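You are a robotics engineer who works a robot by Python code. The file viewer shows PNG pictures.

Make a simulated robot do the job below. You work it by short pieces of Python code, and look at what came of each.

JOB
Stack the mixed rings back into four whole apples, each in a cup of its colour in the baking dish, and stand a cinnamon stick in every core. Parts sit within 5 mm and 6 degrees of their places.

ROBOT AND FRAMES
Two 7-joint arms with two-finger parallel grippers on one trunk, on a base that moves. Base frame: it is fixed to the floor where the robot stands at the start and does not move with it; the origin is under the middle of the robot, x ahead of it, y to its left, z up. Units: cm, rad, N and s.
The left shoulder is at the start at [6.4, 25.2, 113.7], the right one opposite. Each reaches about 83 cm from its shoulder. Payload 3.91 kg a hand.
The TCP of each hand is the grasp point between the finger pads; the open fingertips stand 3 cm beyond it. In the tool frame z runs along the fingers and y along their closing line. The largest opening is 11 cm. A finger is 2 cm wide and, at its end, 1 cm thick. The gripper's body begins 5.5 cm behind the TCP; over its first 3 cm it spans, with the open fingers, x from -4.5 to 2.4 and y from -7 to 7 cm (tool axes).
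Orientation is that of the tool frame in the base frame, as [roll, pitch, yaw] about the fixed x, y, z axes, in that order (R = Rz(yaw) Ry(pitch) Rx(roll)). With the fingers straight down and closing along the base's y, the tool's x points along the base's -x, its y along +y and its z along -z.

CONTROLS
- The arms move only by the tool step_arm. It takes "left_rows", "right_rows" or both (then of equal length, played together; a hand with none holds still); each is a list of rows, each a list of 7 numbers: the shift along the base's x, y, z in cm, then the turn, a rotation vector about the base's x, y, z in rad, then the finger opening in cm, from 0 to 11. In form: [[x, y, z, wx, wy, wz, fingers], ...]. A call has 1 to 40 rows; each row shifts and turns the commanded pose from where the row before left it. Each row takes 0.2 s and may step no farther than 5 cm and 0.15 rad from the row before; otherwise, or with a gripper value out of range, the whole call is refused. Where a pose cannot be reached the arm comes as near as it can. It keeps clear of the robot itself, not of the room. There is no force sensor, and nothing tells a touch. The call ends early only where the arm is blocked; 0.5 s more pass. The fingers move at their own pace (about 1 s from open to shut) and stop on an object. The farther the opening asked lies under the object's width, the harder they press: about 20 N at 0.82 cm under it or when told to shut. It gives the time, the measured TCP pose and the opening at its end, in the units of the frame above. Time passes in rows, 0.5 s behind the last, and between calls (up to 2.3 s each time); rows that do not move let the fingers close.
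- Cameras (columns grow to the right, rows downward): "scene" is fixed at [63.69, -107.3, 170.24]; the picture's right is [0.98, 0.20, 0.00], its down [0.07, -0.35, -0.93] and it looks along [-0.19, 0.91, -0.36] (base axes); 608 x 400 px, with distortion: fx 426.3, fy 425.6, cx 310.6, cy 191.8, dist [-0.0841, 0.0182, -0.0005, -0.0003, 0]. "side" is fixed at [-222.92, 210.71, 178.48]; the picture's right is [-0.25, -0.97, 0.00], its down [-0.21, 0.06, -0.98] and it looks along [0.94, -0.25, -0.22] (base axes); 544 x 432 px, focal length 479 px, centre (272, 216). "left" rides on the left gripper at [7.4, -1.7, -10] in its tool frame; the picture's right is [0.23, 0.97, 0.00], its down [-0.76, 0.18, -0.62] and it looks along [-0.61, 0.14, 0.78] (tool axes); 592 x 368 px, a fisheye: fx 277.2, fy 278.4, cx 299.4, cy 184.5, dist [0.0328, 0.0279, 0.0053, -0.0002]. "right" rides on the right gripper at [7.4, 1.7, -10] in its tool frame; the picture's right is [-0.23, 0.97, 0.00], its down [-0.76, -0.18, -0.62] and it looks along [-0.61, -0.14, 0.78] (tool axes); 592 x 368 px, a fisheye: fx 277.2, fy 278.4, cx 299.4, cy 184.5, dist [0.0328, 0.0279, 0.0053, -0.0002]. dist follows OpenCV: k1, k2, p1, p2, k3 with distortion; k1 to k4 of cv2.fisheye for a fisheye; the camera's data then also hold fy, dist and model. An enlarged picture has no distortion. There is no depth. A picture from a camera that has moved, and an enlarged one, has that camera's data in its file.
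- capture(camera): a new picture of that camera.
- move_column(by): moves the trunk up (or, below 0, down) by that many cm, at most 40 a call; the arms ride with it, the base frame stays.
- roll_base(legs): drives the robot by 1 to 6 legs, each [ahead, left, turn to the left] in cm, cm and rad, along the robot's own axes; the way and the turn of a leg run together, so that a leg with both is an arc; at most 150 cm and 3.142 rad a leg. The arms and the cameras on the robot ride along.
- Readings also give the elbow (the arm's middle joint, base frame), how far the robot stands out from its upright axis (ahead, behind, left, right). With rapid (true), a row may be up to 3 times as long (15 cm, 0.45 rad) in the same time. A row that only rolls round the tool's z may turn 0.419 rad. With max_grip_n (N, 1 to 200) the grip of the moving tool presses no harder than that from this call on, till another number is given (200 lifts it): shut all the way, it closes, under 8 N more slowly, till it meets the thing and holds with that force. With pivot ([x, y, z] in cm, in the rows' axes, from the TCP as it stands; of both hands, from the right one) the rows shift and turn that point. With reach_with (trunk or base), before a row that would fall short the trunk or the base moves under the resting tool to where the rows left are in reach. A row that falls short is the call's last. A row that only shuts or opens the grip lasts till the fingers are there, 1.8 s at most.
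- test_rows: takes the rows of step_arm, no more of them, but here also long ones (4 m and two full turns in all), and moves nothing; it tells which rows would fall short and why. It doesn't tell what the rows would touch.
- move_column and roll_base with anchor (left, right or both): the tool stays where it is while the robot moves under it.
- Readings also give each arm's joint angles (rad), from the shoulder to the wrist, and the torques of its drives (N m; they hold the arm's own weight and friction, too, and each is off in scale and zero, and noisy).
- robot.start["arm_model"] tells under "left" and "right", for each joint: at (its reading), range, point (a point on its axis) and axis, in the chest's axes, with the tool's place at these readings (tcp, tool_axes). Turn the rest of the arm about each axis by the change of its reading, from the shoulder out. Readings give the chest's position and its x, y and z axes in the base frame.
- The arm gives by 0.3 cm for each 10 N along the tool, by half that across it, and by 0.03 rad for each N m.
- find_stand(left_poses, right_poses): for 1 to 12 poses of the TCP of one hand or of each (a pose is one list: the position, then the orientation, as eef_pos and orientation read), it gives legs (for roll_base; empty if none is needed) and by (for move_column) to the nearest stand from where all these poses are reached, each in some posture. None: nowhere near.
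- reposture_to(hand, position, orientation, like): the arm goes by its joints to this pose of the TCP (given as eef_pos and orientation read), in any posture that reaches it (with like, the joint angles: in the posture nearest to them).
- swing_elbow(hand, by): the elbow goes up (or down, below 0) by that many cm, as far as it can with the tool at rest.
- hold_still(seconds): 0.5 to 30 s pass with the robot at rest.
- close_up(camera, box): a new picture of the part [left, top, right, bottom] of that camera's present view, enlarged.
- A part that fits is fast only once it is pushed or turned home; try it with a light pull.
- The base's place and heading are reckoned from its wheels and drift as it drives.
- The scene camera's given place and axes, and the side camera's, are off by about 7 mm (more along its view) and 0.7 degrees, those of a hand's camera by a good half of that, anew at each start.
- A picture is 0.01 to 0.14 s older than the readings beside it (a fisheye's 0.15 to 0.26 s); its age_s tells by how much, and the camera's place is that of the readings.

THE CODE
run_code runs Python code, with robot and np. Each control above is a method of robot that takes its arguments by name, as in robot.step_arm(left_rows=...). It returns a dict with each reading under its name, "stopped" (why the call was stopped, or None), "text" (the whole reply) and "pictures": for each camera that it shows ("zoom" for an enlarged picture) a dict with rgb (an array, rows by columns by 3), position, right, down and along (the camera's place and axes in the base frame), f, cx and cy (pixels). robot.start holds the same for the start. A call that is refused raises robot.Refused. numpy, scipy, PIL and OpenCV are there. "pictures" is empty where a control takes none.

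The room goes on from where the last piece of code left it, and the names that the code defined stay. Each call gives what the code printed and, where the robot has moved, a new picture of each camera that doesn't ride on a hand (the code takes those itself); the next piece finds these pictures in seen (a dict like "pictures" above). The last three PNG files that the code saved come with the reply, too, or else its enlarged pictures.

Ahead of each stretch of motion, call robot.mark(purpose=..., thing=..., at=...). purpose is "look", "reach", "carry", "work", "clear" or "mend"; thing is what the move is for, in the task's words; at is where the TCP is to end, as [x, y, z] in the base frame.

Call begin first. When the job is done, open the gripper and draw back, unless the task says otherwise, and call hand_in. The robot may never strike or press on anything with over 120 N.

Request:
begin()

```text
The code runs in /workdir/runs/start0.
time: 0.0
left_eef_pos: [40.64, 46.69, 111.75]
left_orientation: [-3.141, -0.001, 3.141]
left_finger_gap: 10.99
left_joint angles: [0.216, 1.895, 0.529, 1.827, 1.946, -1.733, 0.414]
left_joint torques: [8.71, 11.54, 7.35, -2.69, -0.09, 0.12, 0.03]
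left_elbow: [11.89, 56.58, 124.78]
right_eef_pos: [36.32, -3.51, 119.94]
right_orientation: [3.141, 0.001, -3.141]
right_finger_gap: 10.97
right_joint angles: [2.337, 0.255, -1.1, 1.792, -1.129, 2.011, -1.433]
right_joint torques: [15.1, 0.85, 7.41, -1.81, 0.06, -0.11, 0.04]
right_elbow: [37.44, -30.94, 124.64]
trunk travel left (down, up): [-40.0, 11.4]
robot x, y, heading: [0.01, 0.18, 0.003]
stands out: [45.5, 29.1, 63.6, 37.6]
chest position: [4.58, -0.03, 114.46]
chest axes: [[0.8926, 0.0, -0.4508], [0.0, 1.0, 0.0], [0.4508, 0.0, 0.8926]]
at 0 s; pictures: scene, side
```

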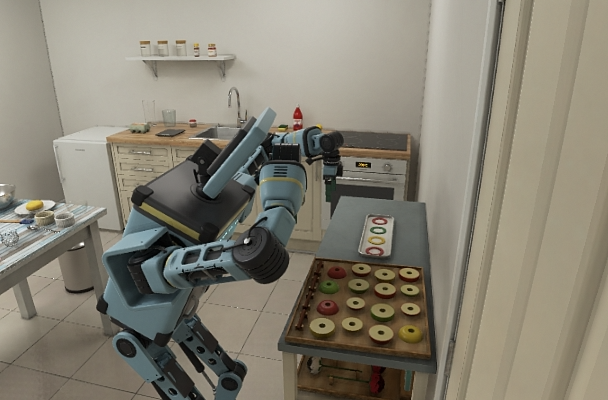

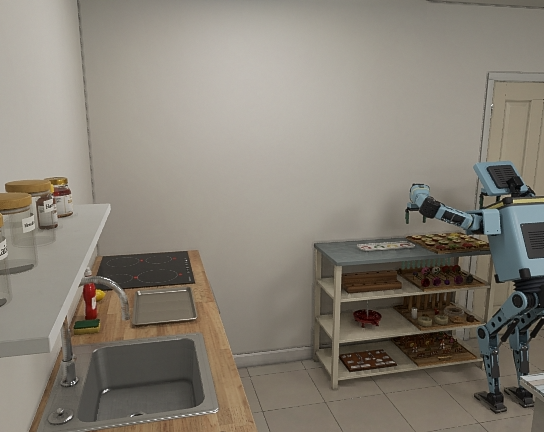

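```python
from PIL import Image
import cv2
print(robot.start.keys())
print(robot.start['arm_model'])
def sv(p,name): Image.fromarray(p['rgb']).save(name)
r=robot.close_up(camera='scene',box=[280,245,440,360]); z1=r['pictures']['zoom']; print({k:v for k,v in z1.items() if k!='rgb'}, z1['rgb'].shape); sv(z1,'z1.png')
r=robot.close_up(camera='scene',box=[330,200,430,266]); z2=r['pictures']['zoom']; sv(z2,'z2.png')
r=robot.capture(camera='right'); pr=r['pictures']['right']; sv(pr,'r.png');print({k:v for k,v in pr.items() if k!='rgb'})
```

```text
dict_keys(['stopped', 'text', 'time', 'left_eef_pos', 'left_orientation', 'left_finger_gap', 'left_joint angles', 'left_joint torques', 'left_elbow', 'right_eef_pos', 'right_orientation', 'right_finger_gap', 'right_joint angles', 'right_joint torques', 'right_elbow', 'trunk travel left (down, up)', 'robot x, y, heading', 'stands out', 'chest position', 'chest axes', 'pictures', 'arm_model'])
{'left': {'at': [0.2159, 1.89578, 0.52814, 1.82701, 1.94604, -1.73224, 0.41312], 'range': [[-1.15192, 2.96706], [-0.40143, 2.56563], [-2.56563, 2.56563], [0.03491, 2.51327], [-2.86234, 2.86234], [-2.00713, 2.00713], [-3.00197, 3.00197]], 'point': [[2.0, 18.2, 0.0], [2.0, 25.2, 0.0], [1.32, 34.66, 3.11], [1.95, 56.26, 12.33], [9.53, 54.99, 19.15], [24.88, 46.72, 30.67], [27.36, 46.72, 25.76]], 'axis': [[0.0, -1.0, 0.0], [0.9768, 0.0, 0.2142], [0.0684, -0.9477, -0.3119], [0.6676, 0.2758, -0.6916], [-0.7345, 0.3959, -0.5512], [-0.3579, -0.9161, -0.1809], [-0.4509, -0.0001, 0.8926]], 'slides': [False, False, False, False, False, False, False], 'tcp': [33.45, 46.72, 13.71], 'tool_axes': [[-0.8926, -0.0004, -0.4509], [-0.0004, 1.0, -0.0001], [0.4509, 0.0001, -0.8926]]}, 'right': {'at': [2.33612, 0.25464, -1.09903, 1.79245, -1.12975, 2.00992, -1.43292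], 'range': [[-1.15192, 2.96706], [-0.40143, 2.56563], [-2.56563, 2.56563], [0.03491, 2.51327], [-2.86234, 2.86234], [-2.00713, 2.00713], [-3.00197, 3.00197]], 'point': [[2.0, -18.2, 0.0], [2.0, -25.2, 0.0], [8.97, -27.71, 6.69], [24.77, -30.99, 23.76], [23.73, -22.35, 29.23], [17.41, -3.63, 35.99], [19.89, -3.62, 31.09]], 'axis': [[0.0, -1.0, 0.0], [0.6928, 0.0, -0.7211], [0.6979, -0.2518, 0.6705], [-0.6997, -0.4398, 0.5631], [-0.3028, 0.8964, 0.3238], [-0.8839, -0.137, -0.4472], [0.4514, 0.0005, -0.8923]], 'slides': [False, False, False, False, False, False, False], 'tcp': [25.98, -3.62, 19.04], 'tool_axes': [[-0.8923, 0.0005, -0.4514], [0.0002, 1.0, 0.0007], [0.4514, 0.0005, -0.8923]]}}
{'position': array([  63.69, -107.3 ,  170.24]), 'right': array([0.9791, 0.2032, 0.    ]), 'down': array([ 0.0733, -0.3534, -0.9326]), 'along': array([-0.1895,  0.9131, -0.3609]), 'f': 1423.7, 'cx': 134.8, 'cy': -178.3, 'age_s': 0.047} (397, 608, 3)
{'position': array([ 29.11,  -1.91, 129.93]), 'right': array([ 2.280e-01,  9.736e-01, -1.000e-04]), 'down': array([ 0.7614, -0.1783,  0.6233]), 'along': array([ 0.6069, -0.1421, -0.782 ]), 'f': 277.2, 'cx': 299.4, 'cy': 184.5, 'fy': 278.4, 'dist': array([ 0.0328,  0.0279,  0.0053, -0.0002]), 'model': 'fisheye', 'age_s': 0.232}
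at 0 s; pictures: z1.png, z2.png, r.png
```

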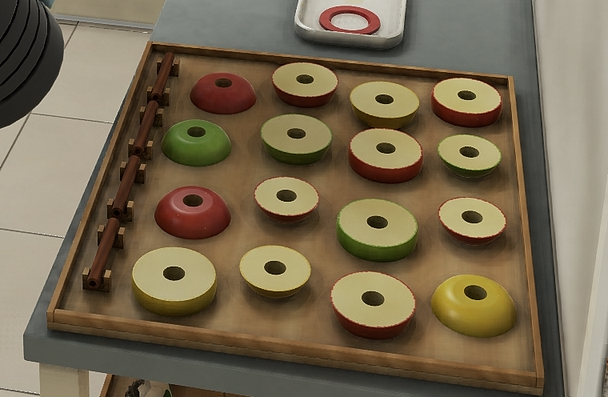

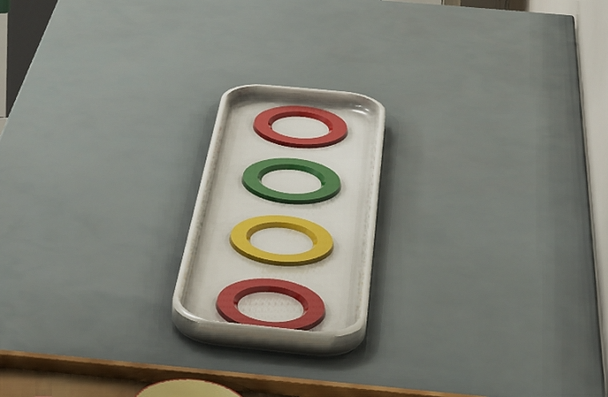

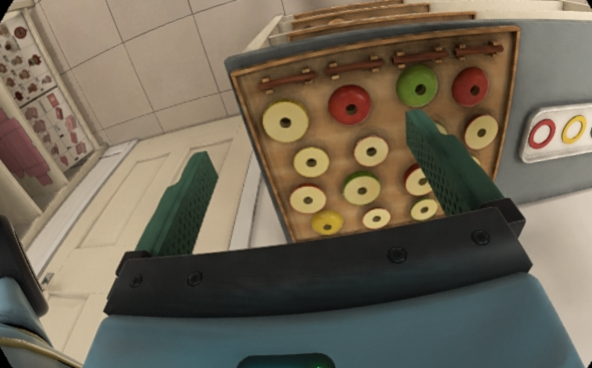

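```python
r=robot.capture(camera='left'); pl=r['pictures']['left']; sv(pl,'l.png');print({k:v for k,v in pl.items() if k!='rgb'})
r=robot.close_up(camera='right',box=[220,10,530,250]); zr=r['pictures']['zoom']; sv(zr,'zr.png');print({k:v for k,v in zr.items() if k!='rgb'}, zr['rgb'].shape)
r=robot.close_up(camera='side',box=[340,215,500,275]); zs=r['pictures']['zoom']; sv(zs,'zs.png');print({k:v for k,v in zs.items() if k!='rgb'})
print(r['text'])
```

```text
{'position': array([ 33.39,  44.9 , 121.83]), 'right': array([-2.279e-01,  9.737e-01, -2.000e-04]), 'down': array([0.7621, 0.1786, 0.6222]), 'along': array([ 0.606 ,  0.1416, -0.7828]), 'f': 277.2, 'cx': 299.4, 'cy': 184.5, 'fy': 278.4, 'dist': array([ 0.0328,  0.0279,  0.0053, -0.0002]), 'model': 'fisheye', 'age_s': 0.197}
{'position': array([ 29.11,  -1.91, 129.93]), 'right': array([ 2.280e-01,  9.736e-01, -1.000e-04]), 'down': array([ 0.7614, -0.1783,  0.6233]), 'along': array([ 0.6069, -0.1421, -0.782 ]), 'f': 388.1, 'cx': 128.8, 'cy': 412.2, 'age_s': 0.232} (592, 592, 3)
{'position': array([-222.92,  210.71,  178.48]), 'right': array([-0.254 , -0.9672,  0.    ]), 'down': array([-0.2119,  0.0557, -0.9757]), 'along': array([ 0.9437, -0.2479, -0.2191]), 'f': 1629.5, 'cx': -231.2, 'cy': 117.4, 'age_s': 0.074}
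3.40 times; it has an f, cx and cy of its own
at 0 s; pictures: l.png, zr.png, zs.png
```

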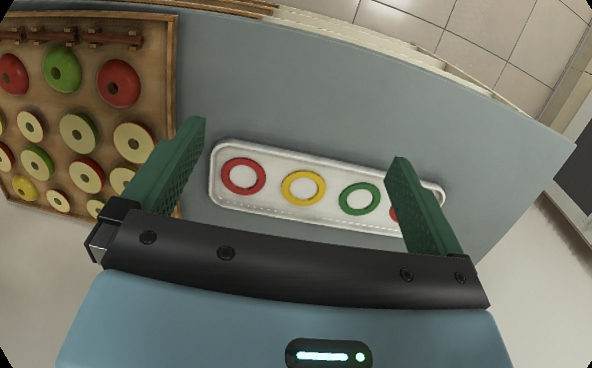

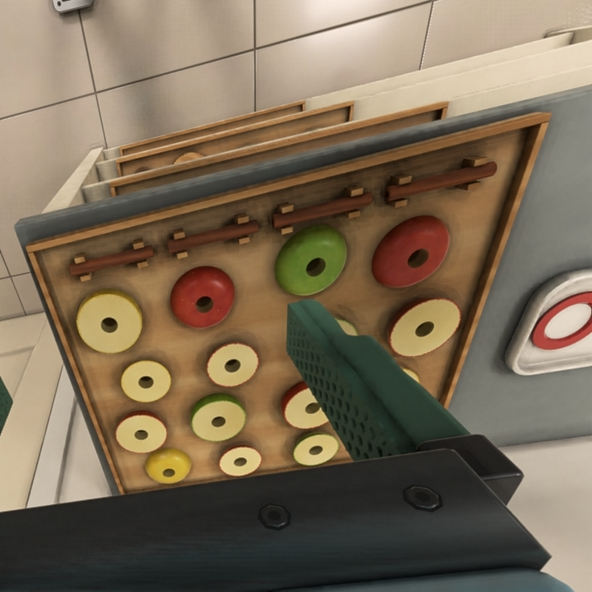

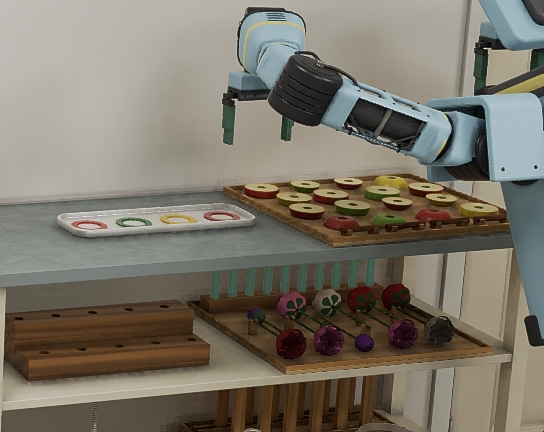

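```python
Z={}
for n,b in dict(a=[300,252,372,300],b=[360,255,432,303],c=[290,295,362,343],d=[358,300,430,348]).items():
    Z[n]=robot.close_up(camera='scene',box=b)['pictures']['zoom']
    print({k:v for k,v in Z[n].items() if k in('f','cx','cy')},Z[n]['rgb'].shape)
im=np.vstack([np.hstack([Z['a']['rgb'][:400],Z['b']['rgb'][:400]]),np.hstack([Z['c']['rgb'][:400],Z['d']['rgb'][:400]])])
Image.fromarray(im).save('q.png')
```

```text
{'f': 3463.1, 'cx': 96.0, 'cy': -490.8} (397, 608, 3)
{'f': 3431.4, 'cx': -390.9, 'cy': -511.7} (397, 608, 3)
{'f': 3418.9, 'cx': 178.6, 'cy': -833.5} (397, 608, 3)
{'f': 3363.7, 'cx': -364.3, 'cy': -861.4} (397, 608, 3)
at 0 s; pictures: q.png
```

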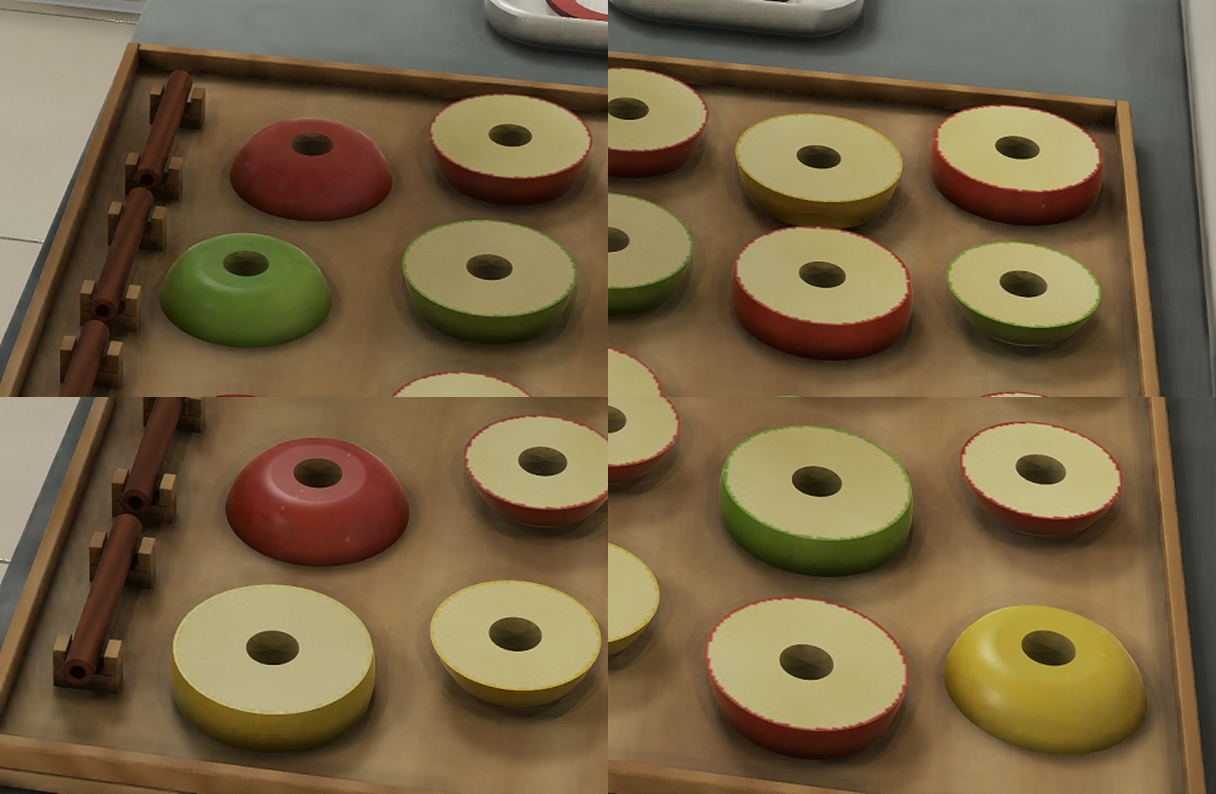

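```python
from scipy.spatial.transform import Rotation as Rot
from scipy.optimize import least_squares
def camR(p):
    M=np.array([p['right'],p['down'],p['along']],float)
    U,_,Vt=np.linalg.svd(M); return U@Vt
def ray(p,uv):
    uv=np.asarray(uv,float).reshape(-1,2)
    f=p['f'];fy=p.get('fy',f)
    K=np.array([[f,0,p['cx']],[0,fy,p['cy']],[0,0,1]])
    if p.get('model')=='fisheye':
        n=cv2.fisheye.undistortPoints(uv.reshape(-1,1,2),K,np.array(p['dist'],float)).reshape(-1,2)
    elif 'dist' in p:
        n=cv2.undistortPoints(uv.reshape(-1,1,2),K,np.array(p['dist'],float)).reshape(-1,2)
    else: n=(uv-[p['cx'],p['cy']])/[f,fy]
    d=np.c_[n,np.ones(len(n))]@camR(p)
    return d/np.linalg.norm(d,axis=1)[:,None]
def proj(p,X):
    X=np.asarray(X,float).reshape(-1,3)
    c=(X-p['position'])@camR(p).T
    f=p['f'];fy=p.get('fy',f)
    if p.get('model')=='fisheye':
        r=np.hypot(c[:,0],c[:,1]);th=np.arctan2(r,c[:,2]);k=p['dist']
        td=th*(1+k[0]*th**2+k[1]*th**4+k[2]*th**6+k[3]*th**8)
        n=c[:,:2]*(td/np.maximum(r,1e-9))[:,None]
    else:
        n=c[:,:2]/c[:,2:]
        if 'dist' in p:
            k=p['dist'];r2=(n**2).sum(1)
            x,y=n.T
            rad=1+k[0]*r2+k[1]*r2**2+k[4]*r2**3
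            n=np.c_[x*rad+2*k[2]*x*y+k[3]*(r2+2*x*x),y*rad+k[2]*(r2+2*y*y)+2*k[3]*x*y]
    return n*[f,fy]+[p['cx'],p['cy']]
def tri(obs):
    A=np.zeros((3,3));b=np.zeros(3)
    for p,uv in obs:
        d=ray(p,uv)[0];M=np.eye(3)-np.outer(d,d);A+=M;b+=M@p['position']
    X=np.linalg.solve(A,b)
    return X,[np.round(np.linalg.norm(np.cross(ray(p,uv)[0],X-p['position'])),2) for p,uv in obs]
def onz(p,uv,z):
    d=ray(p,uv);return p['position']+d*((z-p['position'][2])/d[:,2])[:,None]
S={(0,0):(223,83),(0,1):(305,78),(0,2):(385,99),(0,3):(466,95),(1,0):(196,132),(1,1):(296,133),(1,2):(385,148),(1,3):(469,152),(2,0):(193,200),(2,1):(286,196),(2,2):(378,222),(2,3):(472,217),(3,0):(174,273),(3,1):(275,267),(3,2):(372,298),(3,3):(475,292)}
Rr={(0,0):(417,259),(0,1):(425,329),(1,0):(316,266),(2,0):(205,304),(2,1):(233,365),(2,2):(218,418),(2,3):(240,461),(3,0):(109,324),(3,1):(146,382),(3,2):(141,434),(3,3):(168,472),(1,3):(316,450)}
Ll={(0,0):(114,90),(0,1):(133,143),(1,0):(61,74),(1,1):(77,133),(1,2):(85,177),(1,3):(57,201),(2,1):(30,125),(2,2):(35,162)}
for k in S:
    o=[(z1,S[k])]
    if k in Rr:o.append((zr,Rr[k]))
    if k in Ll:o.append((pl,Ll[k]))
    if len(o)>1:
        X,e=tri(o);print(k,X.round(2),e)
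for a,b in [((271,303),(243,175)),((282,239),(303,187)),((291,180),(359,198))]:
    print(tri([(z2,a),(pl,b)]))
```

```text
(0, 0) [47.21 23.09 90.18] [np.float64(1.06), np.float64(0.28), np.float64(0.8)]
(0, 1) [55.32 25.43 90.43] [np.float64(0.76), np.float64(0.36), np.float64(0.41)]
(1, 0) [45.9  13.69 89.74] [np.float64(1.03), np.float64(0.2), np.float64(0.86)]
(1, 1) [55.3  15.08 90.08] [np.float64(0.58), np.float64(0.58)]
(1, 2) [64.06 14.34 90.09] [np.float64(0.57), np.float64(0.57)]
(1, 3) [69.39 11.28 93.56] [np.float64(2.23), np.float64(2.45), np.float64(2.21)]
(2, 0) [46.92  1.98 90.19] [np.float64(0.46), np.float64(0.46)]
(2, 1) [55.54  4.59 90.04] [np.float64(0.7), np.float64(0.28), np.float64(0.45)]
(2, 2) [63.78  2.28 89.88] [np.float64(0.32), np.float64(0.12), np.float64(0.29)]
(2, 3) [71.96  4.37 90.33] [np.float64(0.28), np.float64(0.28)]
(3, 0) [46.96 -8.56 90.11] [np.float64(0.35), np.float64(0.35)]
(3, 1) [55.35 -6.12 90.27] [np.float64(0.36), np.float64(0.36)]
(3, 2) [63.67 -8.47 90.25] [np.float64(0.28), np.float64(0.28)]
(3, 3) [72.03 -6.1  90.3 ] [np.float64(0.19), np.float64(0.19)]
(array([58.77065438, 42.09189291, 88.63509459]), [np.float64(0.4), np.float64(0.4)])
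(array([58.91592687, 51.3566358 , 88.66645563]), [np.float64(0.42), np.float64(0.42)])
(array([58.97771224, 60.55672962, 88.78383238]), [np.float64(0.42), np.float64(0.42)])
at 0 s; pictures: none, as the robot has not moved
```

```python
def cu(cam,box): return robot.close_up(camera=cam,box=[int(round(b)) for b in box])['pictures']['zoom']
L0={}
L0['a']=cu('left',[30,20,180,170]); L0['b']=cu('left',[200,120,330,230]); L0['c']=cu('left',[320,140,450,250])
for k in L0: print(k,L0[k]['f'],L0[k]['cx'],L0[k]['cy'],L0[k]['rgb'].shape); sv(L0[k],f'L0{k}.png')
down=[np.pi,0,np.pi]
poses=[[72,-6.1,91]+down,[72,25.4,91]+down,[47,-8.5,91]+down,[47,23,91]+down,[59,70,91]+down,[59,70,105]+down,[72,-6.1,100]+down,[47,-8.5,100]+down]
print(robot.find_stand(left_poses=poses))
```

```text
a 563.4 848.8 569.4 (592, 592, 3)
b 1203.5 456.3 339.9 (592, 592, 3)
c 1114.4 -83.3 248.0 (592, 592, 3)
{'stopped': None, 'text': 'legs: [[0.0, 15.0, 0.0], [0.0, 0.0, -1.047]]\nby: 10.0', 'legs': [[0.0, 15.0, 0.0], [0.0, 0.0, -1.047]], 'by': 10.0, 'pictures': {}}
at 0 s; pictures: scene, side, L0a.png, L0b.png, L0c.png
```

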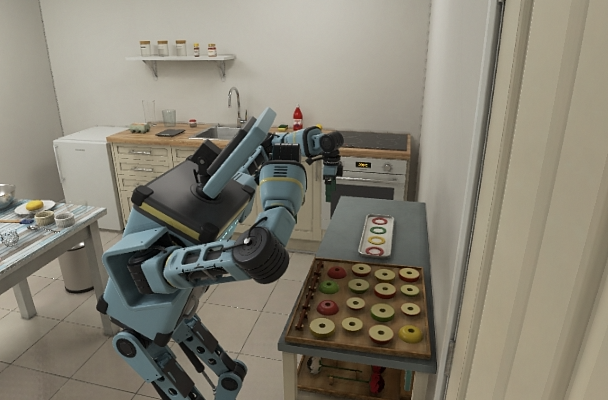

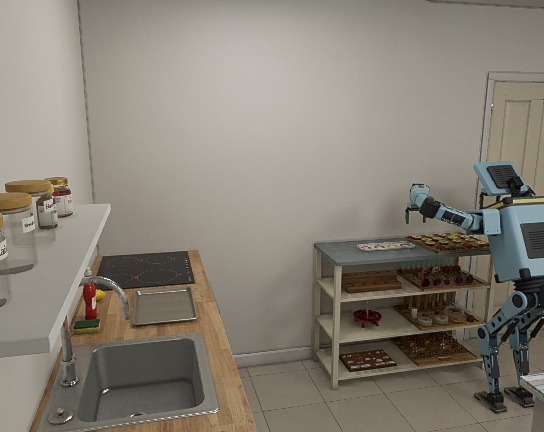

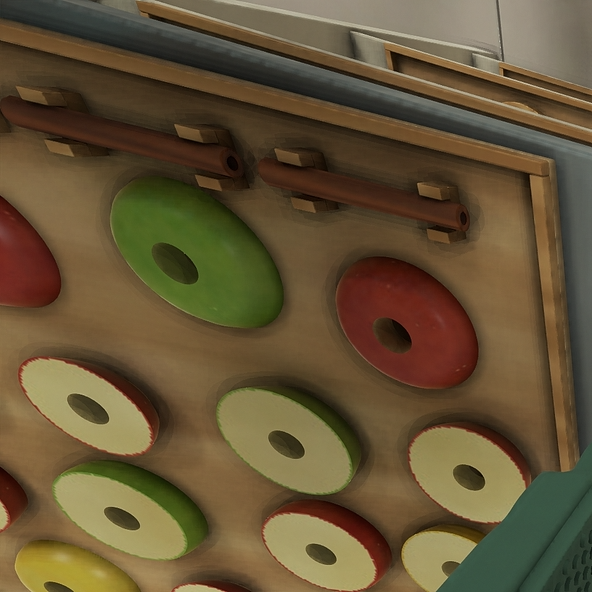

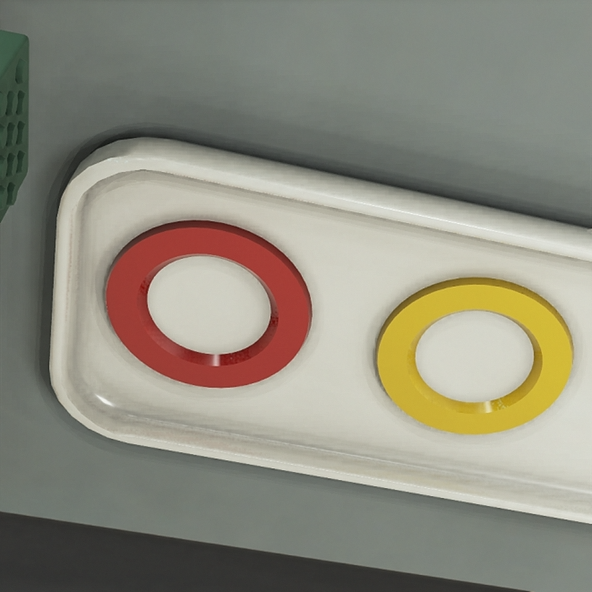

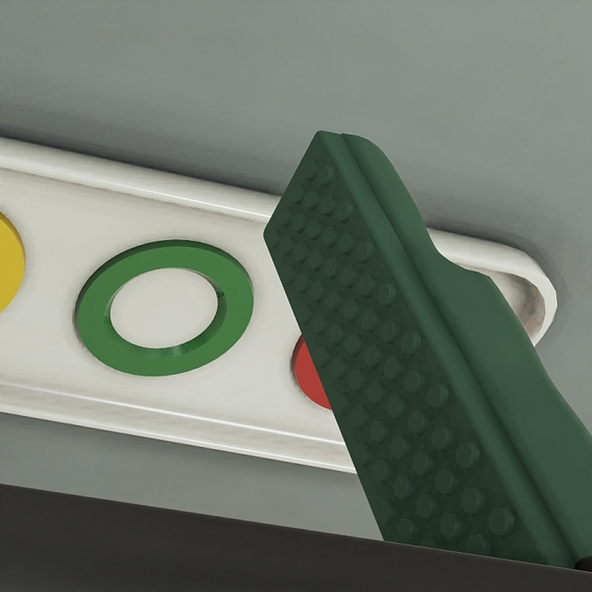

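```python
s1=cu('side',[400,230,544,430]); sv(s1,'s1.png'); print(s1['f'],s1['cx'],s1['cy'],s1['rgb'].shape)
s2=cu('scene',[90,230,340,400]); sv(s2,'s2.png'); print(s2['f'],s2['cx'],s2['cy'],s2['rgb'].shape)
```

```text
1035.2 -43.5 -30.2 (432, 544, 3)
943.4 525.1 -84.8 (397, 608, 3)
at 0 s; pictures: s1.png, s2.png
```

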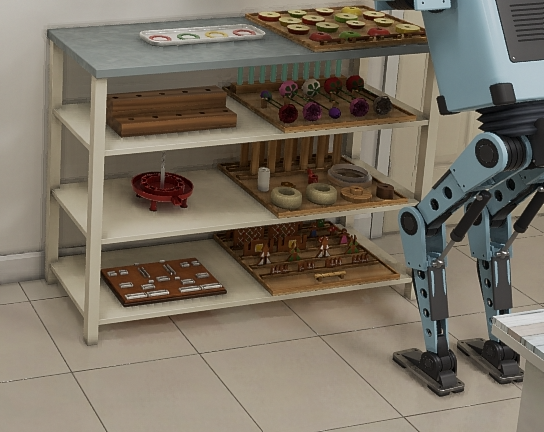

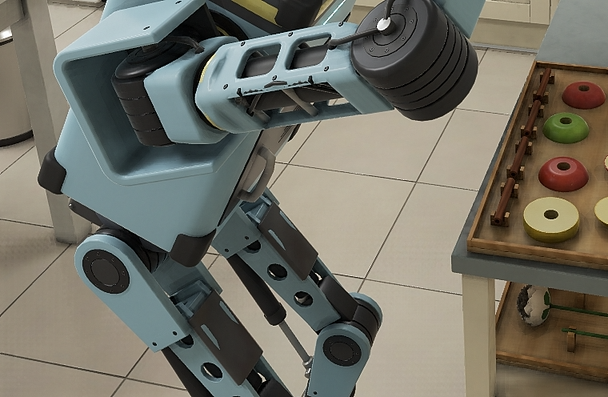

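```python
print('left knee',tri([(s1,(409,222)),(s2,(341,350))]))
print('knee front scene on y=12', [ (lambda d:(s2['position']+d*((yy-s2['position'][1])/d[1])).round(1))(ray(s2,(380,320))[0]) for yy in (10,15)])
print('toe',onz(s1,[(393,356),(410,350),(458,343),(90,344),(412,300),(464,388)],0).round(1))
print('table corner',onz(s2,[(452,256)],87.3).round(1),onz(s1,[(96,71),(48,30)],87.3).round(1))
print('shelf/table scene',onz(seen['scene'],[(278,344),(341,196),(425,203),(436,366)],87.3).round(1))
AM=robot.start['arm_model']
def fk(side,q,chest_p,chest_R,pts=False):
    m=AM[side];T=np.eye(4);P=[]
    for i in range(7):
        a=np.array(m['axis'][i],float);a/=np.linalg.norm(a);p=np.array(m['point'][i],float)
        P.append((T@np.r_[p,1])[:3])
        R=Rot.from_rotvec(a*(q[i]-m['at'][i])).as_matrix()
        Ti=np.eye(4);Ti[:3,:3]=R;Ti[:3,3]=p-R@p
        T=T@Ti
    p=(T@np.r_[m['tcp'],1])[:3];R=T[:3,:3]@np.array(m['tool_axes']).T
    if pts: return np.array(P)@chest_R.T+chest_p
    return chest_R@p+chest_p,chest_R@R
st=robot.start
cp=np.array(st['chest position']);cR=np.array(st['chest axes']).T
print(fk('left',st['left_joint angles'],cp,cR));print(fk('left',st['left_joint angles'],cp,cR,True).round(1))
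print(fk('right',st['right_joint angles'],cp,cR));print(fk('right',st['right_joint angles'],cp,cR,True).round(1))
for tgt in ([72,25.4,91],[72,4,91],[72,-6,91],[64,14,91],[59,70,91],[47,-8.5,91]):
    d=np.array(tgt)-st['left_eef_pos']
    print(tgt,robot.test_rows(left_rows=[list(d)+[0,0,0,10]])['text'])
```

```text
left knee (array([ 8.77279814, 11.85785558, 40.79547096]), [np.float64(3.15), np.float64(3.15)])
knee front scene on y=12 [array([14.1, 10. , 48. ]), array([12. , 15. , 42.8])]
toe [[  8.9  16.4   0. ]
 [ 10.3   9.5   0. ]
 [  9.8  -7.    0. ]
 [ 37.5 100.7   0. ]
 [ 34.3 -10.    0. ]
 [ -9.4   7.1   0. ]]
table corner [[ 35.3 -15.8  87.3]] [[ 34.8 102.6  87.3]
 [ 77.5 101.6  87.3]]
shelf/table scene [[ 35.3 -15.9  87.3]
 [ 37.   99.8  87.3]
 [ 80.2  98.9  87.3]
 [ 78.7 -16.1  87.3]]
(array([ 40.60843488,  46.69267304, 111.63199842]), array([[-9.99999761e-01, -1.22633897e-03,  3.26722511e-04],
       [-1.22439313e-03,  9.99999255e-01, -3.85653486e-04],
       [-3.26210147e-04, -3.94936131e-04, -1.00000036e+00]]))
[[  6.4  18.2 113.6]
 [  6.4  25.2 113.6]
 [  7.2  34.6 116.6]
 [ 11.9  56.2 124.6]
 [ 21.7  55.  127.2]
 [ 40.6  46.7 130.6]
 [ 40.6  46.7 125.1]]
(array([ 36.3615737 ,  -3.68459398, 119.75009521]), array([[-9.99957686e-01,  1.08370940e-03,  5.83602020e-04],
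       [ 1.08853985e-03,  9.99998893e-01, -1.28776646e-03],
       [-5.85253939e-04, -1.25279998e-03, -9.99957451e-01]]))
[[  6.4 -18.2 113.6]
 [  6.4 -25.2 113.6]
 [ 15.6 -27.7 116.4]
 [ 37.4 -31.  124.5]
 [ 38.9 -22.4 129.9]
 [ 36.4  -3.7 138.7]
 [ 36.4  -3.7 133.3]]
[72, 25.4, 91] left hand would fall short: row 1 (row 1: joint 2 at its end (1 is at the shoulder); short by 10.1 cm and 0.0 rad; the last pose is in reach with the trunk moved by -10.0 cm; with reach_with the robot looks for a place from which the rows are in reach)
[72, 4, 91] left hand would fall short: row 1 (row 1: joint 2 at its end (1 is at the shoulder); short by 22.9 cm and 0.0 rad; no clear posture reaches the last pose from here; it does with the base 10.0 cm ahead and 0.0 to the left; with reach_with the robot looks for a place from which the rows are in reach)
[72, -6, 91] left hand would fall short: row 1 (row 1: joint 2 at its end (1 is at the shoulder); short by 30.7 cm and 0.0 rad; no clear posture reaches the last pose from here; it does with the base 20.0 cm ahead and 0.0 to the left; with reach_with the robot looks for a place from which the rows are in reach)
[64, 14, 91] left hand would fall short: row 1 (row 1: joint 1, 2 at its end (1 is at the shoulder); short by 9.2 cm and 0.0 rad; another posture of the arm reaches the last pose; with reach_with the robot looks for a place from which the rows are in reach)
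[59, 70, 91] left hand would fall short: row 1 (row 1: the arm is stretched; short by 6.0 cm and 0.0 rad; no clear posture reaches the last pose from here; it does with the base 7.1 cm ahead and 7.1 to the left; with reach_with the robot looks for a place from which the rows are in reach)
[47, -8.5, 91] left hand would fall short: row 1 (row 1: joint 2 at its end (1 is at the shoulder); short by 21.4 cm and 0.0 rad; another posture of the arm reaches the last pose; with reach_with the robot looks for a place from which the rows are in reach)
at 0 s; pictures: scene, side
```

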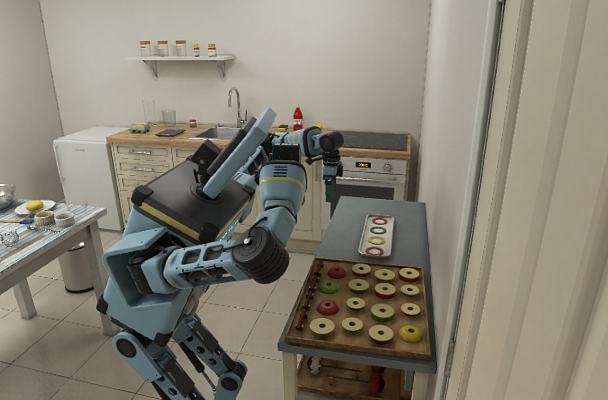

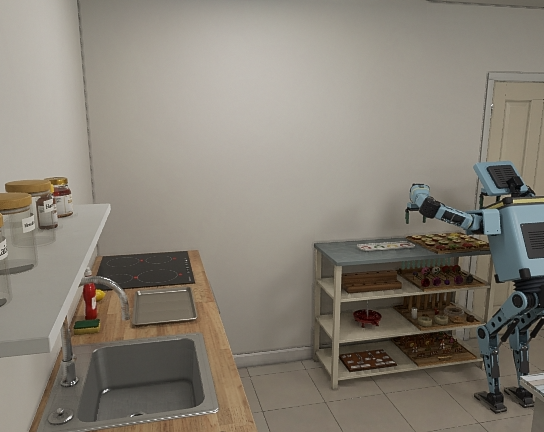

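```python
def Rz(a): return Rot.from_euler('z',a).as_matrix()
R0=np.array([[-1,0,0],[0,1,0],[0,0,-1.]])
def ik(side,p,R,cp,cR,q0,elb=None):
    rg=np.array(AM[side]['range']);lo=rg[:,0]+.02;hi=rg[:,1]-.02
    mid=rg.mean(1)
    def f(q):
        pp,RR=fk(side,q,cp,cR)
        return np.r_[pp-p,30*Rot.from_matrix(RR@R.T).as_rotvec(),0.03*(q-q0)]
    s=least_squares(f,np.clip(q0,lo+.01,hi-.01),bounds=(lo,hi),max_nfev=40)
    return s.x,np.linalg.norm(s.fun[:6])
q0=np.array([1.7,0.3,-1.1,1.3,-0.7,1.5,-1.0])
T=[([72,-6,91],0),([72,-6,99],0),([72,25.4,91],0),([47,-8.5,91],0),([47,23,91],0),([47,23,100],0),([59,70,91],60),([59,70,103],60),([59,42,91],60)]
import time
t=time.time()
for (sx,sy,h) in [(20,25,0),(21,26,15),(21,26,25),(22,25,25),(23,26,25),(23,26,35)]:
    Rh=Rz(np.radians(h));b=np.array([sx,sy,0])-Rh@[6.4,-25.2,0]
    c=b+Rh@cp;cr=Rh@cR
    out=[]
    for p,y in T:
        q,e=ik('right',np.array(p),Rz(np.radians(y))@R0,c,cr,q0)
        out.append(f"{e:.1f}/q2 {q[1]:.2f} q4 {q[3]:.2f}")
    print(sx,sy,h,b.round(1),out)
print(time.time()-t)
poses=[p+list(Rot.from_matrix(Rz(np.radians(y))@R0).as_euler('xyz')) for p,y in T]
print(robot.find_stand(right_poses=poses)['text'])
print(onz(seen['scene'],[(106,211),(100,335)],75).round(0),onz(seen['scene'],[(108,333),(80,288)],0).round(0))
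```

```text
20 25 0 [13.6 50.2  0. ] ['3.9/q2 1.05 q4 1.13', '4.0/q2 1.05 q4 1.14', '0.0/q2 0.68 q4 1.44', '1.3/q2 1.77 q4 1.89', '0.0/q2 1.21 q4 2.45', '0.0/q2 1.17 q4 2.44', '0.4/q2 -0.38 q4 0.98', '0.6/q2 -0.38 q4 0.96', '0.0/q2 0.48 q4 1.88']
21 26 15 [ 8.3 48.7  0. ] ['4.0/q2 1.34 q4 1.16', '4.2/q2 1.34 q4 1.17', '0.0/q2 0.98 q4 1.49', '1.9/q2 2.05 q4 1.91', '0.0/q2 1.52 q4 2.48', '0.0/q2 1.50 q4 2.47', '0.0/q2 -0.09 q4 1.06', '0.0/q2 -0.10 q4 1.02', '0.0/q2 0.78 q4 1.93']
21 26 25 [ 4.5 46.1  0. ] ['4.0/q2 1.52 q4 1.16', '4.2/q2 1.50 q4 1.17', '0.0/q2 1.15 q4 1.49', '1.9/q2 2.22 q4 1.91', '0.0/q2 1.70 q4 2.48', '0.0/q2 1.70 q4 2.47', '0.0/q2 0.08 q4 1.06', '0.0/q2 0.07 q4 1.02', '0.0/q2 0.95 q4 1.93']
22 25 25 [ 5.5 45.1  0. ] ['3.1/q2 1.54 q4 1.20', '3.3/q2 1.52 q4 1.20', '0.0/q2 1.16 q4 1.54', '1.4/q2 2.25 q4 1.95', '0.7/q2 1.74 q4 2.49', '0.4/q2 1.75 q4 2.49', '0.0/q2 0.05 q4 1.05', '0.0/q2 0.04 q4 1.01', '0.0/q2 0.92 q4 1.95']
23 26 25 [ 6.5 46.1  0. ] ['3.3/q2 1.57 q4 1.23', '3.5/q2 1.63 q4 1.23', '0.0/q2 1.20 q4 1.59', '2.1/q2 2.28 q4 1.96', '1.5/q2 1.80 q4 2.49', '1.2/q2 1.88 q4 2.49', '0.0/q2 0.10 q4 1.15', '0.0/q2 0.09 q4 1.11', '0.0/q2 0.96 q4 2.00']
23 26 35 [ 3.3 43.   0. ] ['3.3/q2 1.75 q4 1.23', '3.5/q2 1.76 q4 1.23', '0.0/q2 1.37 q4 1.59', '2.1/q2 2.45 q4 1.96', '1.5/q2 1.95 q4 2.49', '1.2/q2 1.98 q4 2.49', '0.0/q2 0.27 q4 1.15', '0.0/q2 0.26 q4 1.11', '0.0/q2 1.13 q4 2.00']
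5.007669925689697
legs: None
by: None
[[-93.  81.  75.]
 [-28. -12.  75.]] [[ -97.   66.    0.]
 [-148.  104.    0.]]
at 0 s; pictures: scene, side
```

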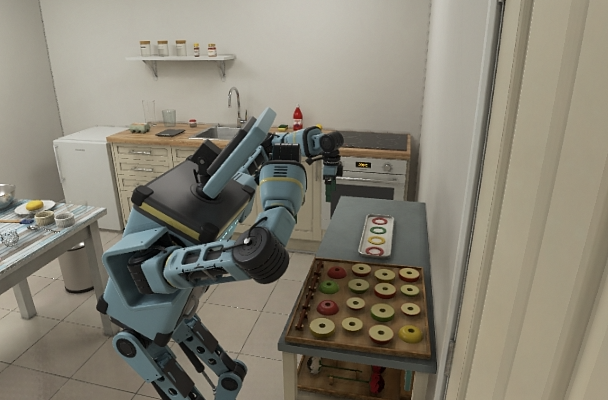

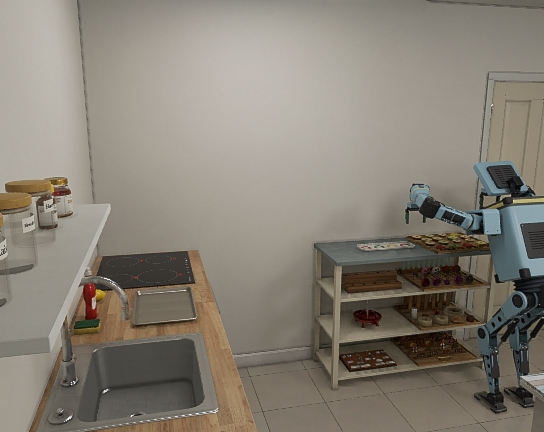

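```python
def mk(side):
    m=AM[side];A=np.array(m['axis'],float);A/=np.linalg.norm(A,axis=1)[:,None]
    return A,np.array(m['point'],float),np.array(m['at']),np.array(m['tcp'],float),np.array(m['tool_axes']).T,np.array(m['range'])
MK={s:mk(s) for s in('left','right')}
def rod(a,t):
    K=np.array([[0,-a[2],a[1]],[a[2],0,-a[0]],[-a[1],a[0],0]]);return np.eye(3)+np.sin(t)*K+(1-np.cos(t))*K@K
def fkj(side,q,cp,cR):
    A,P,at,tcp,TA,rg=MK[side];R=cR.copy();t=np.array(cp,float);ax=[];ps=[]
    for i in range(7):
        ax.append(R@A[i]);ps.append(R@P[i]+t)
        Ri=rod(A[i],q[i]-at[i]);t=t+R@(P[i]-Ri@P[i]);R=R@Ri
    p=R@tcp+t;ax=np.array(ax);ps=np.array(ps)
    return p,R@TA,np.vstack([np.cross(ax,p-ps).T,30*ax.T]),ps
def ik(side,p,R,cp,cR,q0,n=150):
    rg=MK[side][5];lo=rg[:,0]+.03;hi=rg[:,1]-.03;q=np.clip(q0,lo,hi)
    for it in range(n):
        pp,RR,J,ps=fkj(side,q,cp,cR)
        e=np.r_[p-pp,30*cv2.Rodrigues(R@RR.T)[0].ravel()]
        if np.linalg.norm(e)<.02:break
        e2=e*min(1,5/np.linalg.norm(e))
        dq=J.T@np.linalg.solve(J@J.T+4*np.eye(6),e2)
        bl=((q<=lo)&(dq<0))|((q>=hi)&(dq>0))
        if bl.any():
            J[:,bl]=0;dq=J.T@np.linalg.solve(J@J.T+4*np.eye(6),e2)
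        q=np.clip(q+dq,lo,hi)
    return q,np.linalg.norm(e),ps
for (sx,sy,h) in [(20,25,0),(21,26,15),(21,23,25),(23,23,25)]:
    Rh=Rz(np.radians(h));b=np.array([sx,sy,0])-Rh@[6.4,-25.2,0]
    c=b+Rh@cp;cr=Rh@cR
    print(sx,sy,h,b.round(1))
    for p,y in T:
        q,e,ps=ik('right',np.array(p),Rz(np.radians(y))@R0,c,cr,q0)
        print('  ',p,y,round(e,1),q.round(2),ps[3].round(0),np.linalg.norm(ps[5]-ps[1]).round(1))
```

```text
20 25 0 [13.6 50.2  0. ]
   [72, -6, 91] 0 4.0 [ 2.05  1.05 -1.71  1.14 -1.57  1.42 -2.97] [ 39.  -2. 113.] 57.1
   [72, -6, 99] 0 4.2 [ 2.18  1.05 -1.66  1.15 -1.57  1.59 -2.97] [ 39.  -2. 116.] 57.0
   [72, 25.4, 91] 0 0.0 [ 1.84  0.67 -1.37  1.44 -1.73  1.63 -2.39] [ 48.   7. 109.] 52.2
   [47, -8.5, 91] 0 1.5 [ 1.59  1.77 -1.31  1.9  -1.57  1.38 -2.97] [ 17.  -8. 116.] 42.2
   [47, 23, 91] 0 0.0 [ 1.59  1.19 -1.22  2.45 -1.73  1.65 -1.91] [ 34.  -5. 108.] 27.3
   [47, 23, 100] 0 0.0 [ 1.75  1.15 -1.03  2.44 -1.43  1.83 -1.86] [ 36.  -4. 111.] 27.6
   [59, 70, 91] 60 0.6 [ 1.95 -0.37 -1.57  1.   -1.66  1.54 -2.82] [ 50.  40. 111.] 59.1
   [59, 70, 103] 60 0.8 [ 2.25 -0.37 -1.57  0.98 -1.36  1.6  -2.84] [ 49.  40. 120.] 59.4
   [59, 42, 91] 60 0.0 [ 1.8   0.47 -1.4   1.88 -1.76  1.7  -2.81] [ 50.  13. 107.] 42.7
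21 26 15 [ 8.3 48.7  0. ]
   [72, -6, 91] 0 4.2 [ 2.08  1.35 -1.75  1.17 -1.57  1.42 -2.97] [ 39.  -2. 113.] 56.7
   [72, -6, 99] 0 4.4 [ 2.35  1.34 -1.85  1.18 -1.57  1.59 -2.97] [ 39.  -2. 116.] 56.6
   [72, 25.4, 91] 0 0.0 [ 1.77  0.97 -1.27  1.49 -1.73  1.63 -2.38] [ 48.   6. 109.] 51.2
   [47, -8.5, 91] 0 2.1 [ 1.8   2.05 -1.56  1.91 -1.57  1.35 -2.97] [ 17.  -7. 117.] 41.9
   [47, 23, 91] 0 0.0 [ 1.51  1.52 -1.18  2.48 -1.69  1.51 -1.92] [ 34.  -5. 112.] 26.5
   [47, 23, 100] 0 0.0 [ 1.7   1.5  -0.99  2.47 -1.4   1.73 -1.9 ] [ 34.  -5. 113.] 26.8
   [59, 70, 91] 60 0.0 [ 1.98 -0.09 -1.6   1.06 -1.61  1.52 -2.78] [ 51.  40. 112.] 58.3
   [59, 70, 103] 60 0.0 [ 2.22 -0.1  -1.58  1.02 -1.4   1.64 -2.8 ] [ 51.  40. 119.] 58.8
   [59, 42, 91] 60 0.0 [ 1.75  0.76 -1.31  1.93 -1.75  1.69 -2.79] [ 51.  12. 107.] 41.4
21 23 25 [ 4.5 43.1  0. ]
   [72, -6, 91] 0 2.5 [ 1.97  1.49 -1.61  1.18 -1.57  1.45 -2.97] [ 40.  -5. 113.] 56.6
   [72, -6, 99] 0 2.7 [ 2.7   1.48 -2.17  1.18 -1.57  1.62 -2.97] [ 40.  -5. 116.] 56.6
   [72, 25.4, 91] 0 0.0 [ 1.74  1.08 -1.24  1.49 -1.72  1.62 -2.32] [ 49.   5. 109.] 51.2
   [47, -8.5, 91] 0 0.3 [ 1.92  2.23 -1.64  1.96 -1.57  1.39 -2.97] [ 17. -10. 115.] 40.8
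   [47, 23, 91] 0 0.2 [ 1.51  1.58 -1.19  2.48 -1.68  1.48 -1.8 ] [ 37.  -6. 113.] 26.5
   [47, 23, 100] 0 0.0 [ 1.71  1.57 -1.02  2.48 -1.39  1.71 -1.79] [ 38.  -6. 114.] 26.6
   [59, 70, 91] 60 0.0 [ 2.   -0.04 -1.64  0.87 -1.56  1.5  -2.84] [ 49.  41. 112.] 60.6
   [59, 70, 103] 60 0.0 [ 2.28 -0.07 -1.78  0.82 -1.24  1.57 -2.89] [ 48.  41. 121.] 61.1
   [59, 42, 91] 60 0.0 [ 1.74  0.84 -1.29  1.88 -1.74  1.68 -2.75] [ 52.  12. 107.] 42.7
23 23 25 [ 6.5 43.1  0. ]
   [72, -6, 91] 0 1.8 [ 1.68  1.55 -1.31  1.24 -1.57  1.46 -2.97] [ 40.  -6. 113.] 55.5
   [72, -6, 99] 0 2.0 [ 2.94  1.53 -2.39  1.24 -1.6   1.66 -2.97] [ 40.  -6. 115.] 55.5
   [72, 25.4, 91] 0 0.0 [ 1.71  1.12 -1.23  1.59 -1.71  1.61 -2.27] [ 50.   4. 109.] 49.2
   [47, -8.5, 91] 0 0.5 [ 1.9   2.29 -1.64  2.01 -1.57  1.37 -2.97] [ 17. -10. 116.] 39.4
   [47, 23, 91] 0 1.9 [ 1.38  1.58 -1.08  2.48 -1.66  1.48 -1.8 ] [ 40.  -6. 113.] 26.5
   [47, 23, 100] 0 1.6 [ 1.6   1.57 -0.89  2.48 -1.35  1.72 -1.78] [ 40.  -6. 114.] 26.5
   [59, 70, 91] 60 0.0 [ 1.98 -0.01 -1.6   0.98 -1.6   1.52 -2.76] [ 52.  40. 112.] 59.4
   [59, 70, 103] 60 0.0 [ 2.22 -0.03 -1.61  0.93 -1.4   1.64 -2.79] [ 51.  40. 119.] 59.8
   [59, 42, 91] 60 0.0 [ 1.72  0.85 -1.28  1.95 -1.75  1.69 -2.69] [ 54.  12. 107.] 40.9
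at 0 s; pictures: none, as the robot has not moved
```

```python
from scipy import ndimage as ndi
CORR={'right':np.zeros(6),'left':np.zeros(6),'scene':np.zeros(6),'side':np.zeros(6)}
def corr(p,cam=None,c=None):
    cam=cam or p['cam'];c=CORR[cam] if c is None else c
    q=dict(p);R=camR(p)
    q['position']=np.array(p['position'])+c[:3]@R
    R2=cv2.Rodrigues(np.array(c[3:],float))[0]@R
    q['right'],q['down'],q['along']=R2
    return q
def cap(cam):
    p=robot.capture(camera=cam)['pictures'][cam];p['cam']=cam;return p
def zoom_at(full,X,half=4.,minpx=50):
    X=np.array(X,float)
    c=X+np.array([[half*np.cos(a),half*np.sin(a),0] for a in np.arange(8)*np.pi/4])
    uv=proj(corr(full),c);H,W=full['rgb'].shape[:2]
    lo=uv.min(0);hi=uv.max(0);m=(lo+hi)/2;h=np.maximum((hi-lo)/2,minpx/2)
    b=np.r_[np.maximum(m-h,0),np.minimum(m+h,[W,H])]
    if b[2]-b[0]<12 or b[3]-b[1]<12: return None
    z=cu(full['cam'],b);z['cam']=full['cam'];return z
def ortho(p,X,half,res=0.02,ax=None):
    n=int(2*half/res)+1;g=np.linspace(-half,half,n)
    gx,gy=np.meshgrid(g,g)   # columns: +x, rows: +y
    e1,e2=(np.array([1,0,0.]),np.array([0,1.,0])) if ax is None else ax
    P=np.array(X)+gx.reshape(-1,1)*e1+gy.reshape(-1,1)*e2
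    uv=proj(p,P).astype(np.float32).reshape(n,n,2)
    return cv2.remap(p['rgb'],uv[...,0],uv[...,1],cv2.INTER_LINEAR),g
CH={'f':[.33,.33,.33],'r':[1,0,0],'g':[0,1,0],'y':[.5,.5,0],'b':[0,0,1]}
def find_circle(p,X,r,ch='f',sign=1,search=1.0,band=.15,res=0.02,ax=None,angs=None):
    """circle edge (sign=+1: brighter outside) in the plane through X"""
    half=r+search+band+.1
    im,g=ortho(p,X,half,res,ax);w=np.array(CH[ch] if isinstance(ch,str) else ch)
    G=ndi.gaussian_filter(im.astype(float)@w,1.5)
    valid=ndi.binary_erosion(im.sum(2)>0,iterations=5)
    gy,gx=np.gradient(G);gx*=valid;gy*=valid
    a=np.arange(90)*2*np.pi/90 if angs is None else angs
    mag=np.hypot(gx,gy);sat=1/np.maximum(mag,2.)
    n=len(g);c0=(n-1)/2;s=int(search/res);acc=np.zeros((2*s+1,2*s+1))
    bx=ndi.gaussian_filter(gx*sat,2);by=ndi.gaussian_filter(gy*sat,2)
    for t in a:
        ox=int(round(c0+r/res*np.cos(t)));oy=int(round(c0+r/res*np.sin(t)))
        acc+=sign*(bx[oy-s:oy+s+1,ox-s:ox+s+1]*np.cos(t)+by[oy-s:oy+s+1,ox-s:ox+s+1]*np.sin(t))
    iy,ix=np.unravel_index(acc.argmax(),acc.shape);c=np.array([ix-s,iy-s])*res;rr=r
    for it in range(2):
        rs=np.arange(rr-band,rr+band,res/4);pts=[];st=[]
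        for t in a:
            u=np.array([np.cos(t),np.sin(t)]);xy=(c+rs[:,None]*u)/res+c0
            v=sign*(ndi.map_coordinates(gx,xy.T[::-1],order=1)*u[0]+ndi.map_coordinates(gy,xy.T[::-1],order=1)*u[1])
            k=v.argmax();ww=np.maximum(v-0.6*v[k],0)*(np.abs(rs-rs[k])<.08)
            if v[k]>0.3 and 0<k<len(rs)-1: pts.append(c+u*(ww@rs/ww.sum()));st.append(v[k])
        if len(pts)<12: return None
        pts=np.array(pts);st=np.array(st);pts=pts[st>.3*np.median(st)]
        so=least_squares(lambda v:np.linalg.norm(pts-v[:2],axis=1)-v[2],np.r_[c,rr],loss='cauchy',f_scale=.015)
        c=so.x[:2];rr=so.x[2]
    inl=np.abs(so.fun)<.035
    e1,e2=(np.array([1,0,0.]),np.array([0,1.,0])) if ax is None else ax
    C=np.array(X)+c[0]*e1+c[1]*e2
    vis=im.copy()
    for q_ in pts[inl]: cv2.circle(vis,tuple(int(round(v)) for v in q_/res+c0),1,(0,255,255),-1)
    P3=np.array(X)+pts[inl][:,:1]*e1+pts[inl][:,1:]*e2
    return dict(C=C,r=rr,q=inl.sum()/len(a),vis=vis,uv=proj(p,C)[0],euv=proj(p,P3))
def sheet(ims,name,n=6,sz=200):
    ims=[cv2.resize(i,(sz,sz),interpolation=cv2.INTER_AREA) for i in ims]
    while len(ims)%n: ims.append(np.zeros((sz,sz,3),np.uint8))
    Image.fromarray(np.vstack([np.hstack(ims[i:i+n]) for i in range(0,len(ims),n)])).save(name)
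RING={(0,0):('r','T'),(0,1):('r','L'),(0,2):('y','L'),(0,3):('r','U'),(1,0):('g','T'),(1,1):('g','L'),(1,2):('r','U'),(1,3):('g','B'),(2,0):('r','T'),(2,1):('r','B'),(2,2):('g','U'),(2,3):('r','B'),(3,0):('y','U'),(3,1):('y','B'),(3,2):('r','L'),(3,3):('y','T')}
P0={k:onz(z1,S[k],90.2)[0] for k in S}
def hch(k): return RING[k][0] if RING[k][1]=='T' else 'f'
fs=cap('scene');fr=cap('right');fl=cap('left')
OBS=[];vis=[]
for full in (fs,fr):
  for k in S:
    if full is fr and k not in Rr: continue
    z=zoom_at(full,P0[k],4.5,minpx=70 if full is fr else 50)
    o=find_circle(z,P0[k],0.95,hch(k),search=1.2)
    if o is None: print(k,'none');continue
    print(full['cam'],k,RING[k],o['C'].round(2),round(o['r'],3),round(o['q'],2));vis.append(o['vis'])
    OBS.append(dict(stand=0,cam=full['cam'],key=k,pic=z,**o))
sheet(vis,'v.png',8,150)
```

```text
scene (0, 0) ('r', 'T') [46.34 22.25 90.2 ] 0.928 0.91
scene (0, 1) ('r', 'L') [54.7  24.77 90.2 ] 0.937 1.0
scene (0, 2) ('y', 'L') [63.16 22.5  90.2 ] 0.939 1.0
scene (0, 3) ('r', 'U') [71.52 25.01 90.2 ] 0.937 1.0
scene (1, 0) ('g', 'T') [45.04 12.63 90.2 ] 0.936 1.0
scene (1, 1) ('g', 'L') [54.85 14.38 90.2 ] 0.94 1.0
scene (1, 2) ('r', 'U') [63.67 13.62 90.2 ] 0.938 1.0
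scene (1, 3) ('g', 'B') [71.65 14.62 90.2 ] 0.937 1.0
scene (2, 0) ('r', 'T') [46.58  1.46 90.2 ] 0.94 1.0
scene (2, 1) ('r', 'B') [54.96  3.95 90.2 ] 0.941 1.0
scene (2, 2) ('g', 'U') [63.4   1.71 90.2 ] 0.941 1.0
scene (2, 3) ('r', 'B') [71.78  4.19 90.2 ] 0.939 1.0
scene (3, 0) ('y', 'U') [46.69 -8.96 90.2 ] 0.942 1.0
scene (3, 1) ('y', 'B') [55.08 -6.45 90.2 ] 0.942 1.0
scene (3, 2) ('r', 'L') [63.54 -8.73 90.2 ] 0.942 1.0
scene (3, 3) ('y', 'T') [71.93 -6.22 90.2 ] 0.941 1.0
right (0, 0) ('r', 'T') [47.44 23.32 90.2 ] 0.95 0.91
right (0, 1) ('r', 'L') [55.91 25.75 90.2 ] 0.951 1.0
right (1, 0) ('g', 'T') [46.02 13.48 90.2 ] 0.949 1.0
right (1, 3) ('g', 'B') [72.72 15.12 90.2 ] 0.946 1.0
right (2, 0) ('r', 'T') [47.39  2.1  90.2 ] 0.939 1.0
right (2, 1) ('r', 'B') [55.84  4.53 90.2 ] 0.946 1.0
right (2, 2) ('g', 'U') [64.24  2.13 90.2 ] 0.945 1.0
right (2, 3) ('r', 'B') [72.66  4.56 90.2 ] 0.944 1.0
right (3, 0) ('y', 'U') [47.4  -8.43 90.2 ] 0.946 1.0
right (3, 1) ('y', 'B') [55.81 -6.01 90.2 ] 0.944 1.0
right (3, 2) ('r', 'L') [64.19 -8.39 90.2 ] 0.941 1.0
right (3, 3) ('y', 'T') [72.57 -5.97 90.2 ] 0.939 1.0
at 0 s; pictures: v.png
```

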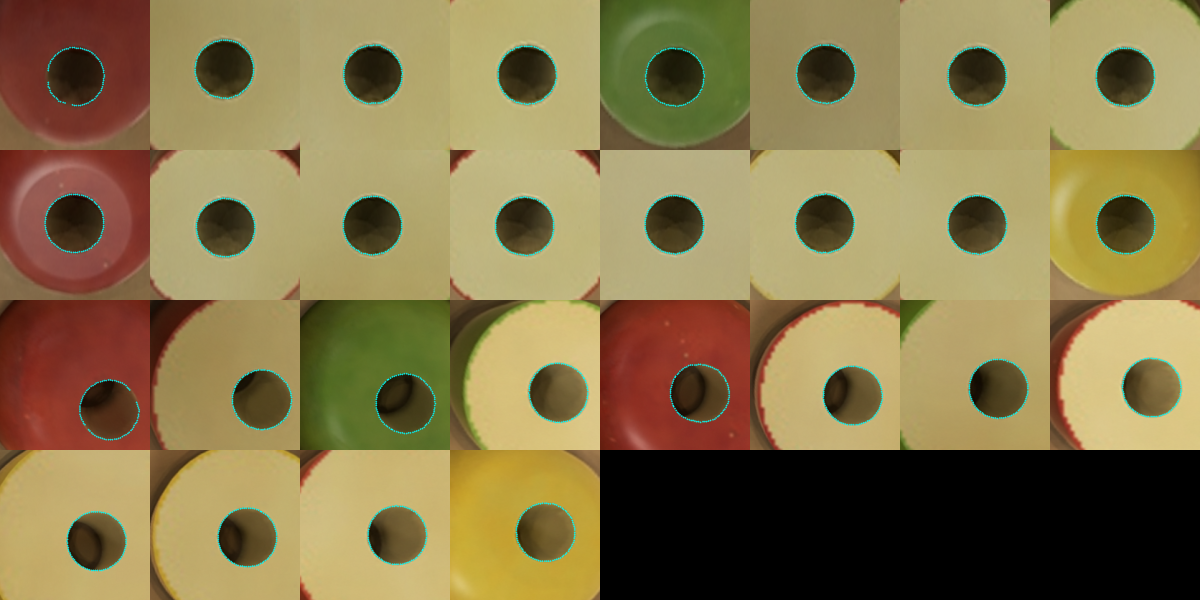

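```python
vis=[]
for o in OBS:
    if o['cam']!='scene':continue
    k=o['key'];col,typ=RING[k]
    im,g=ortho(o['pic'],o['C'],4.3,0.02);vis.append(im[::-1])
    if typ=='T':continue
    best=None
    for r0 in (3.1,3.3,3.5,3.7):
        f=find_circle(o['pic'],o['C'],r0,{'r':[0,1,0],'g':[1,0,0],'y':[0,0,1]}[col],sign=-1,search=.06,band=.15,angs=np.linspace(np.pi,2*np.pi,60))
        if f and (best is None or f['q']>best['q']):best=f
    print(k,col,typ,round(best['r'],2),round(best['q'],2),(best['C']-o['C']).round(2), im[180:190,100:110].mean((0,1)).round())
sheet(vis,'v.png',4,260)
zs1=cu('right',[255,60,325,110]);zs1['cam']='right';zs2=cu('right',[322,45,392,95]);zs2['cam']='right'
zs3=cu('scene',[292,290,322,335]);zs3['cam']='scene'
Image.fromarray(np.hstack([zs1['rgb'],zs2['rgb']])).save('st.png');sv(zs3,'st2.png')
```

```text
(0, 1) r L 3.43 0.88 [-0.01 -0.01  0.  ] [155. 142.  89.]
(0, 2) y L 3.54 0.8 [-0.    0.05  0.  ] [175. 164. 115.]
(0, 3) r U 3.42 0.75 [ 0.01 -0.    0.  ] [188. 177. 115.]
(1, 1) g L 3.47 0.82 [-0.02 -0.03  0.  ] [149. 136.  87.]
(1, 2) r U 3.44 0.73 [0.   0.02 0.  ] [173. 162. 114.]
(1, 3) g B 2.94 0.73 [ 0.   -0.06  0.  ] [183. 169. 113.]
(2, 1) r B 2.94 0.68 [-0.    0.05  0.  ] [180. 169. 116.]
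(2, 2) g U 3.53 0.68 [0.01 0.04 0.  ] [179. 168. 116.]
(2, 3) r B 2.97 0.55 [0.02 0.06 0.  ] [190. 181. 128.]
(3, 0) y U 3.56 1.0 [-0.01  0.03  0.  ] [182. 172. 125.]
(3, 1) y B 3.05 0.95 [-0.    0.02  0.  ] [186. 178. 123.]
(3, 2) r L 3.45 0.8 [-0.01  0.03  0.  ] [186. 177. 128.]
at 0 s; pictures: v.png, st.png, st2.png
```

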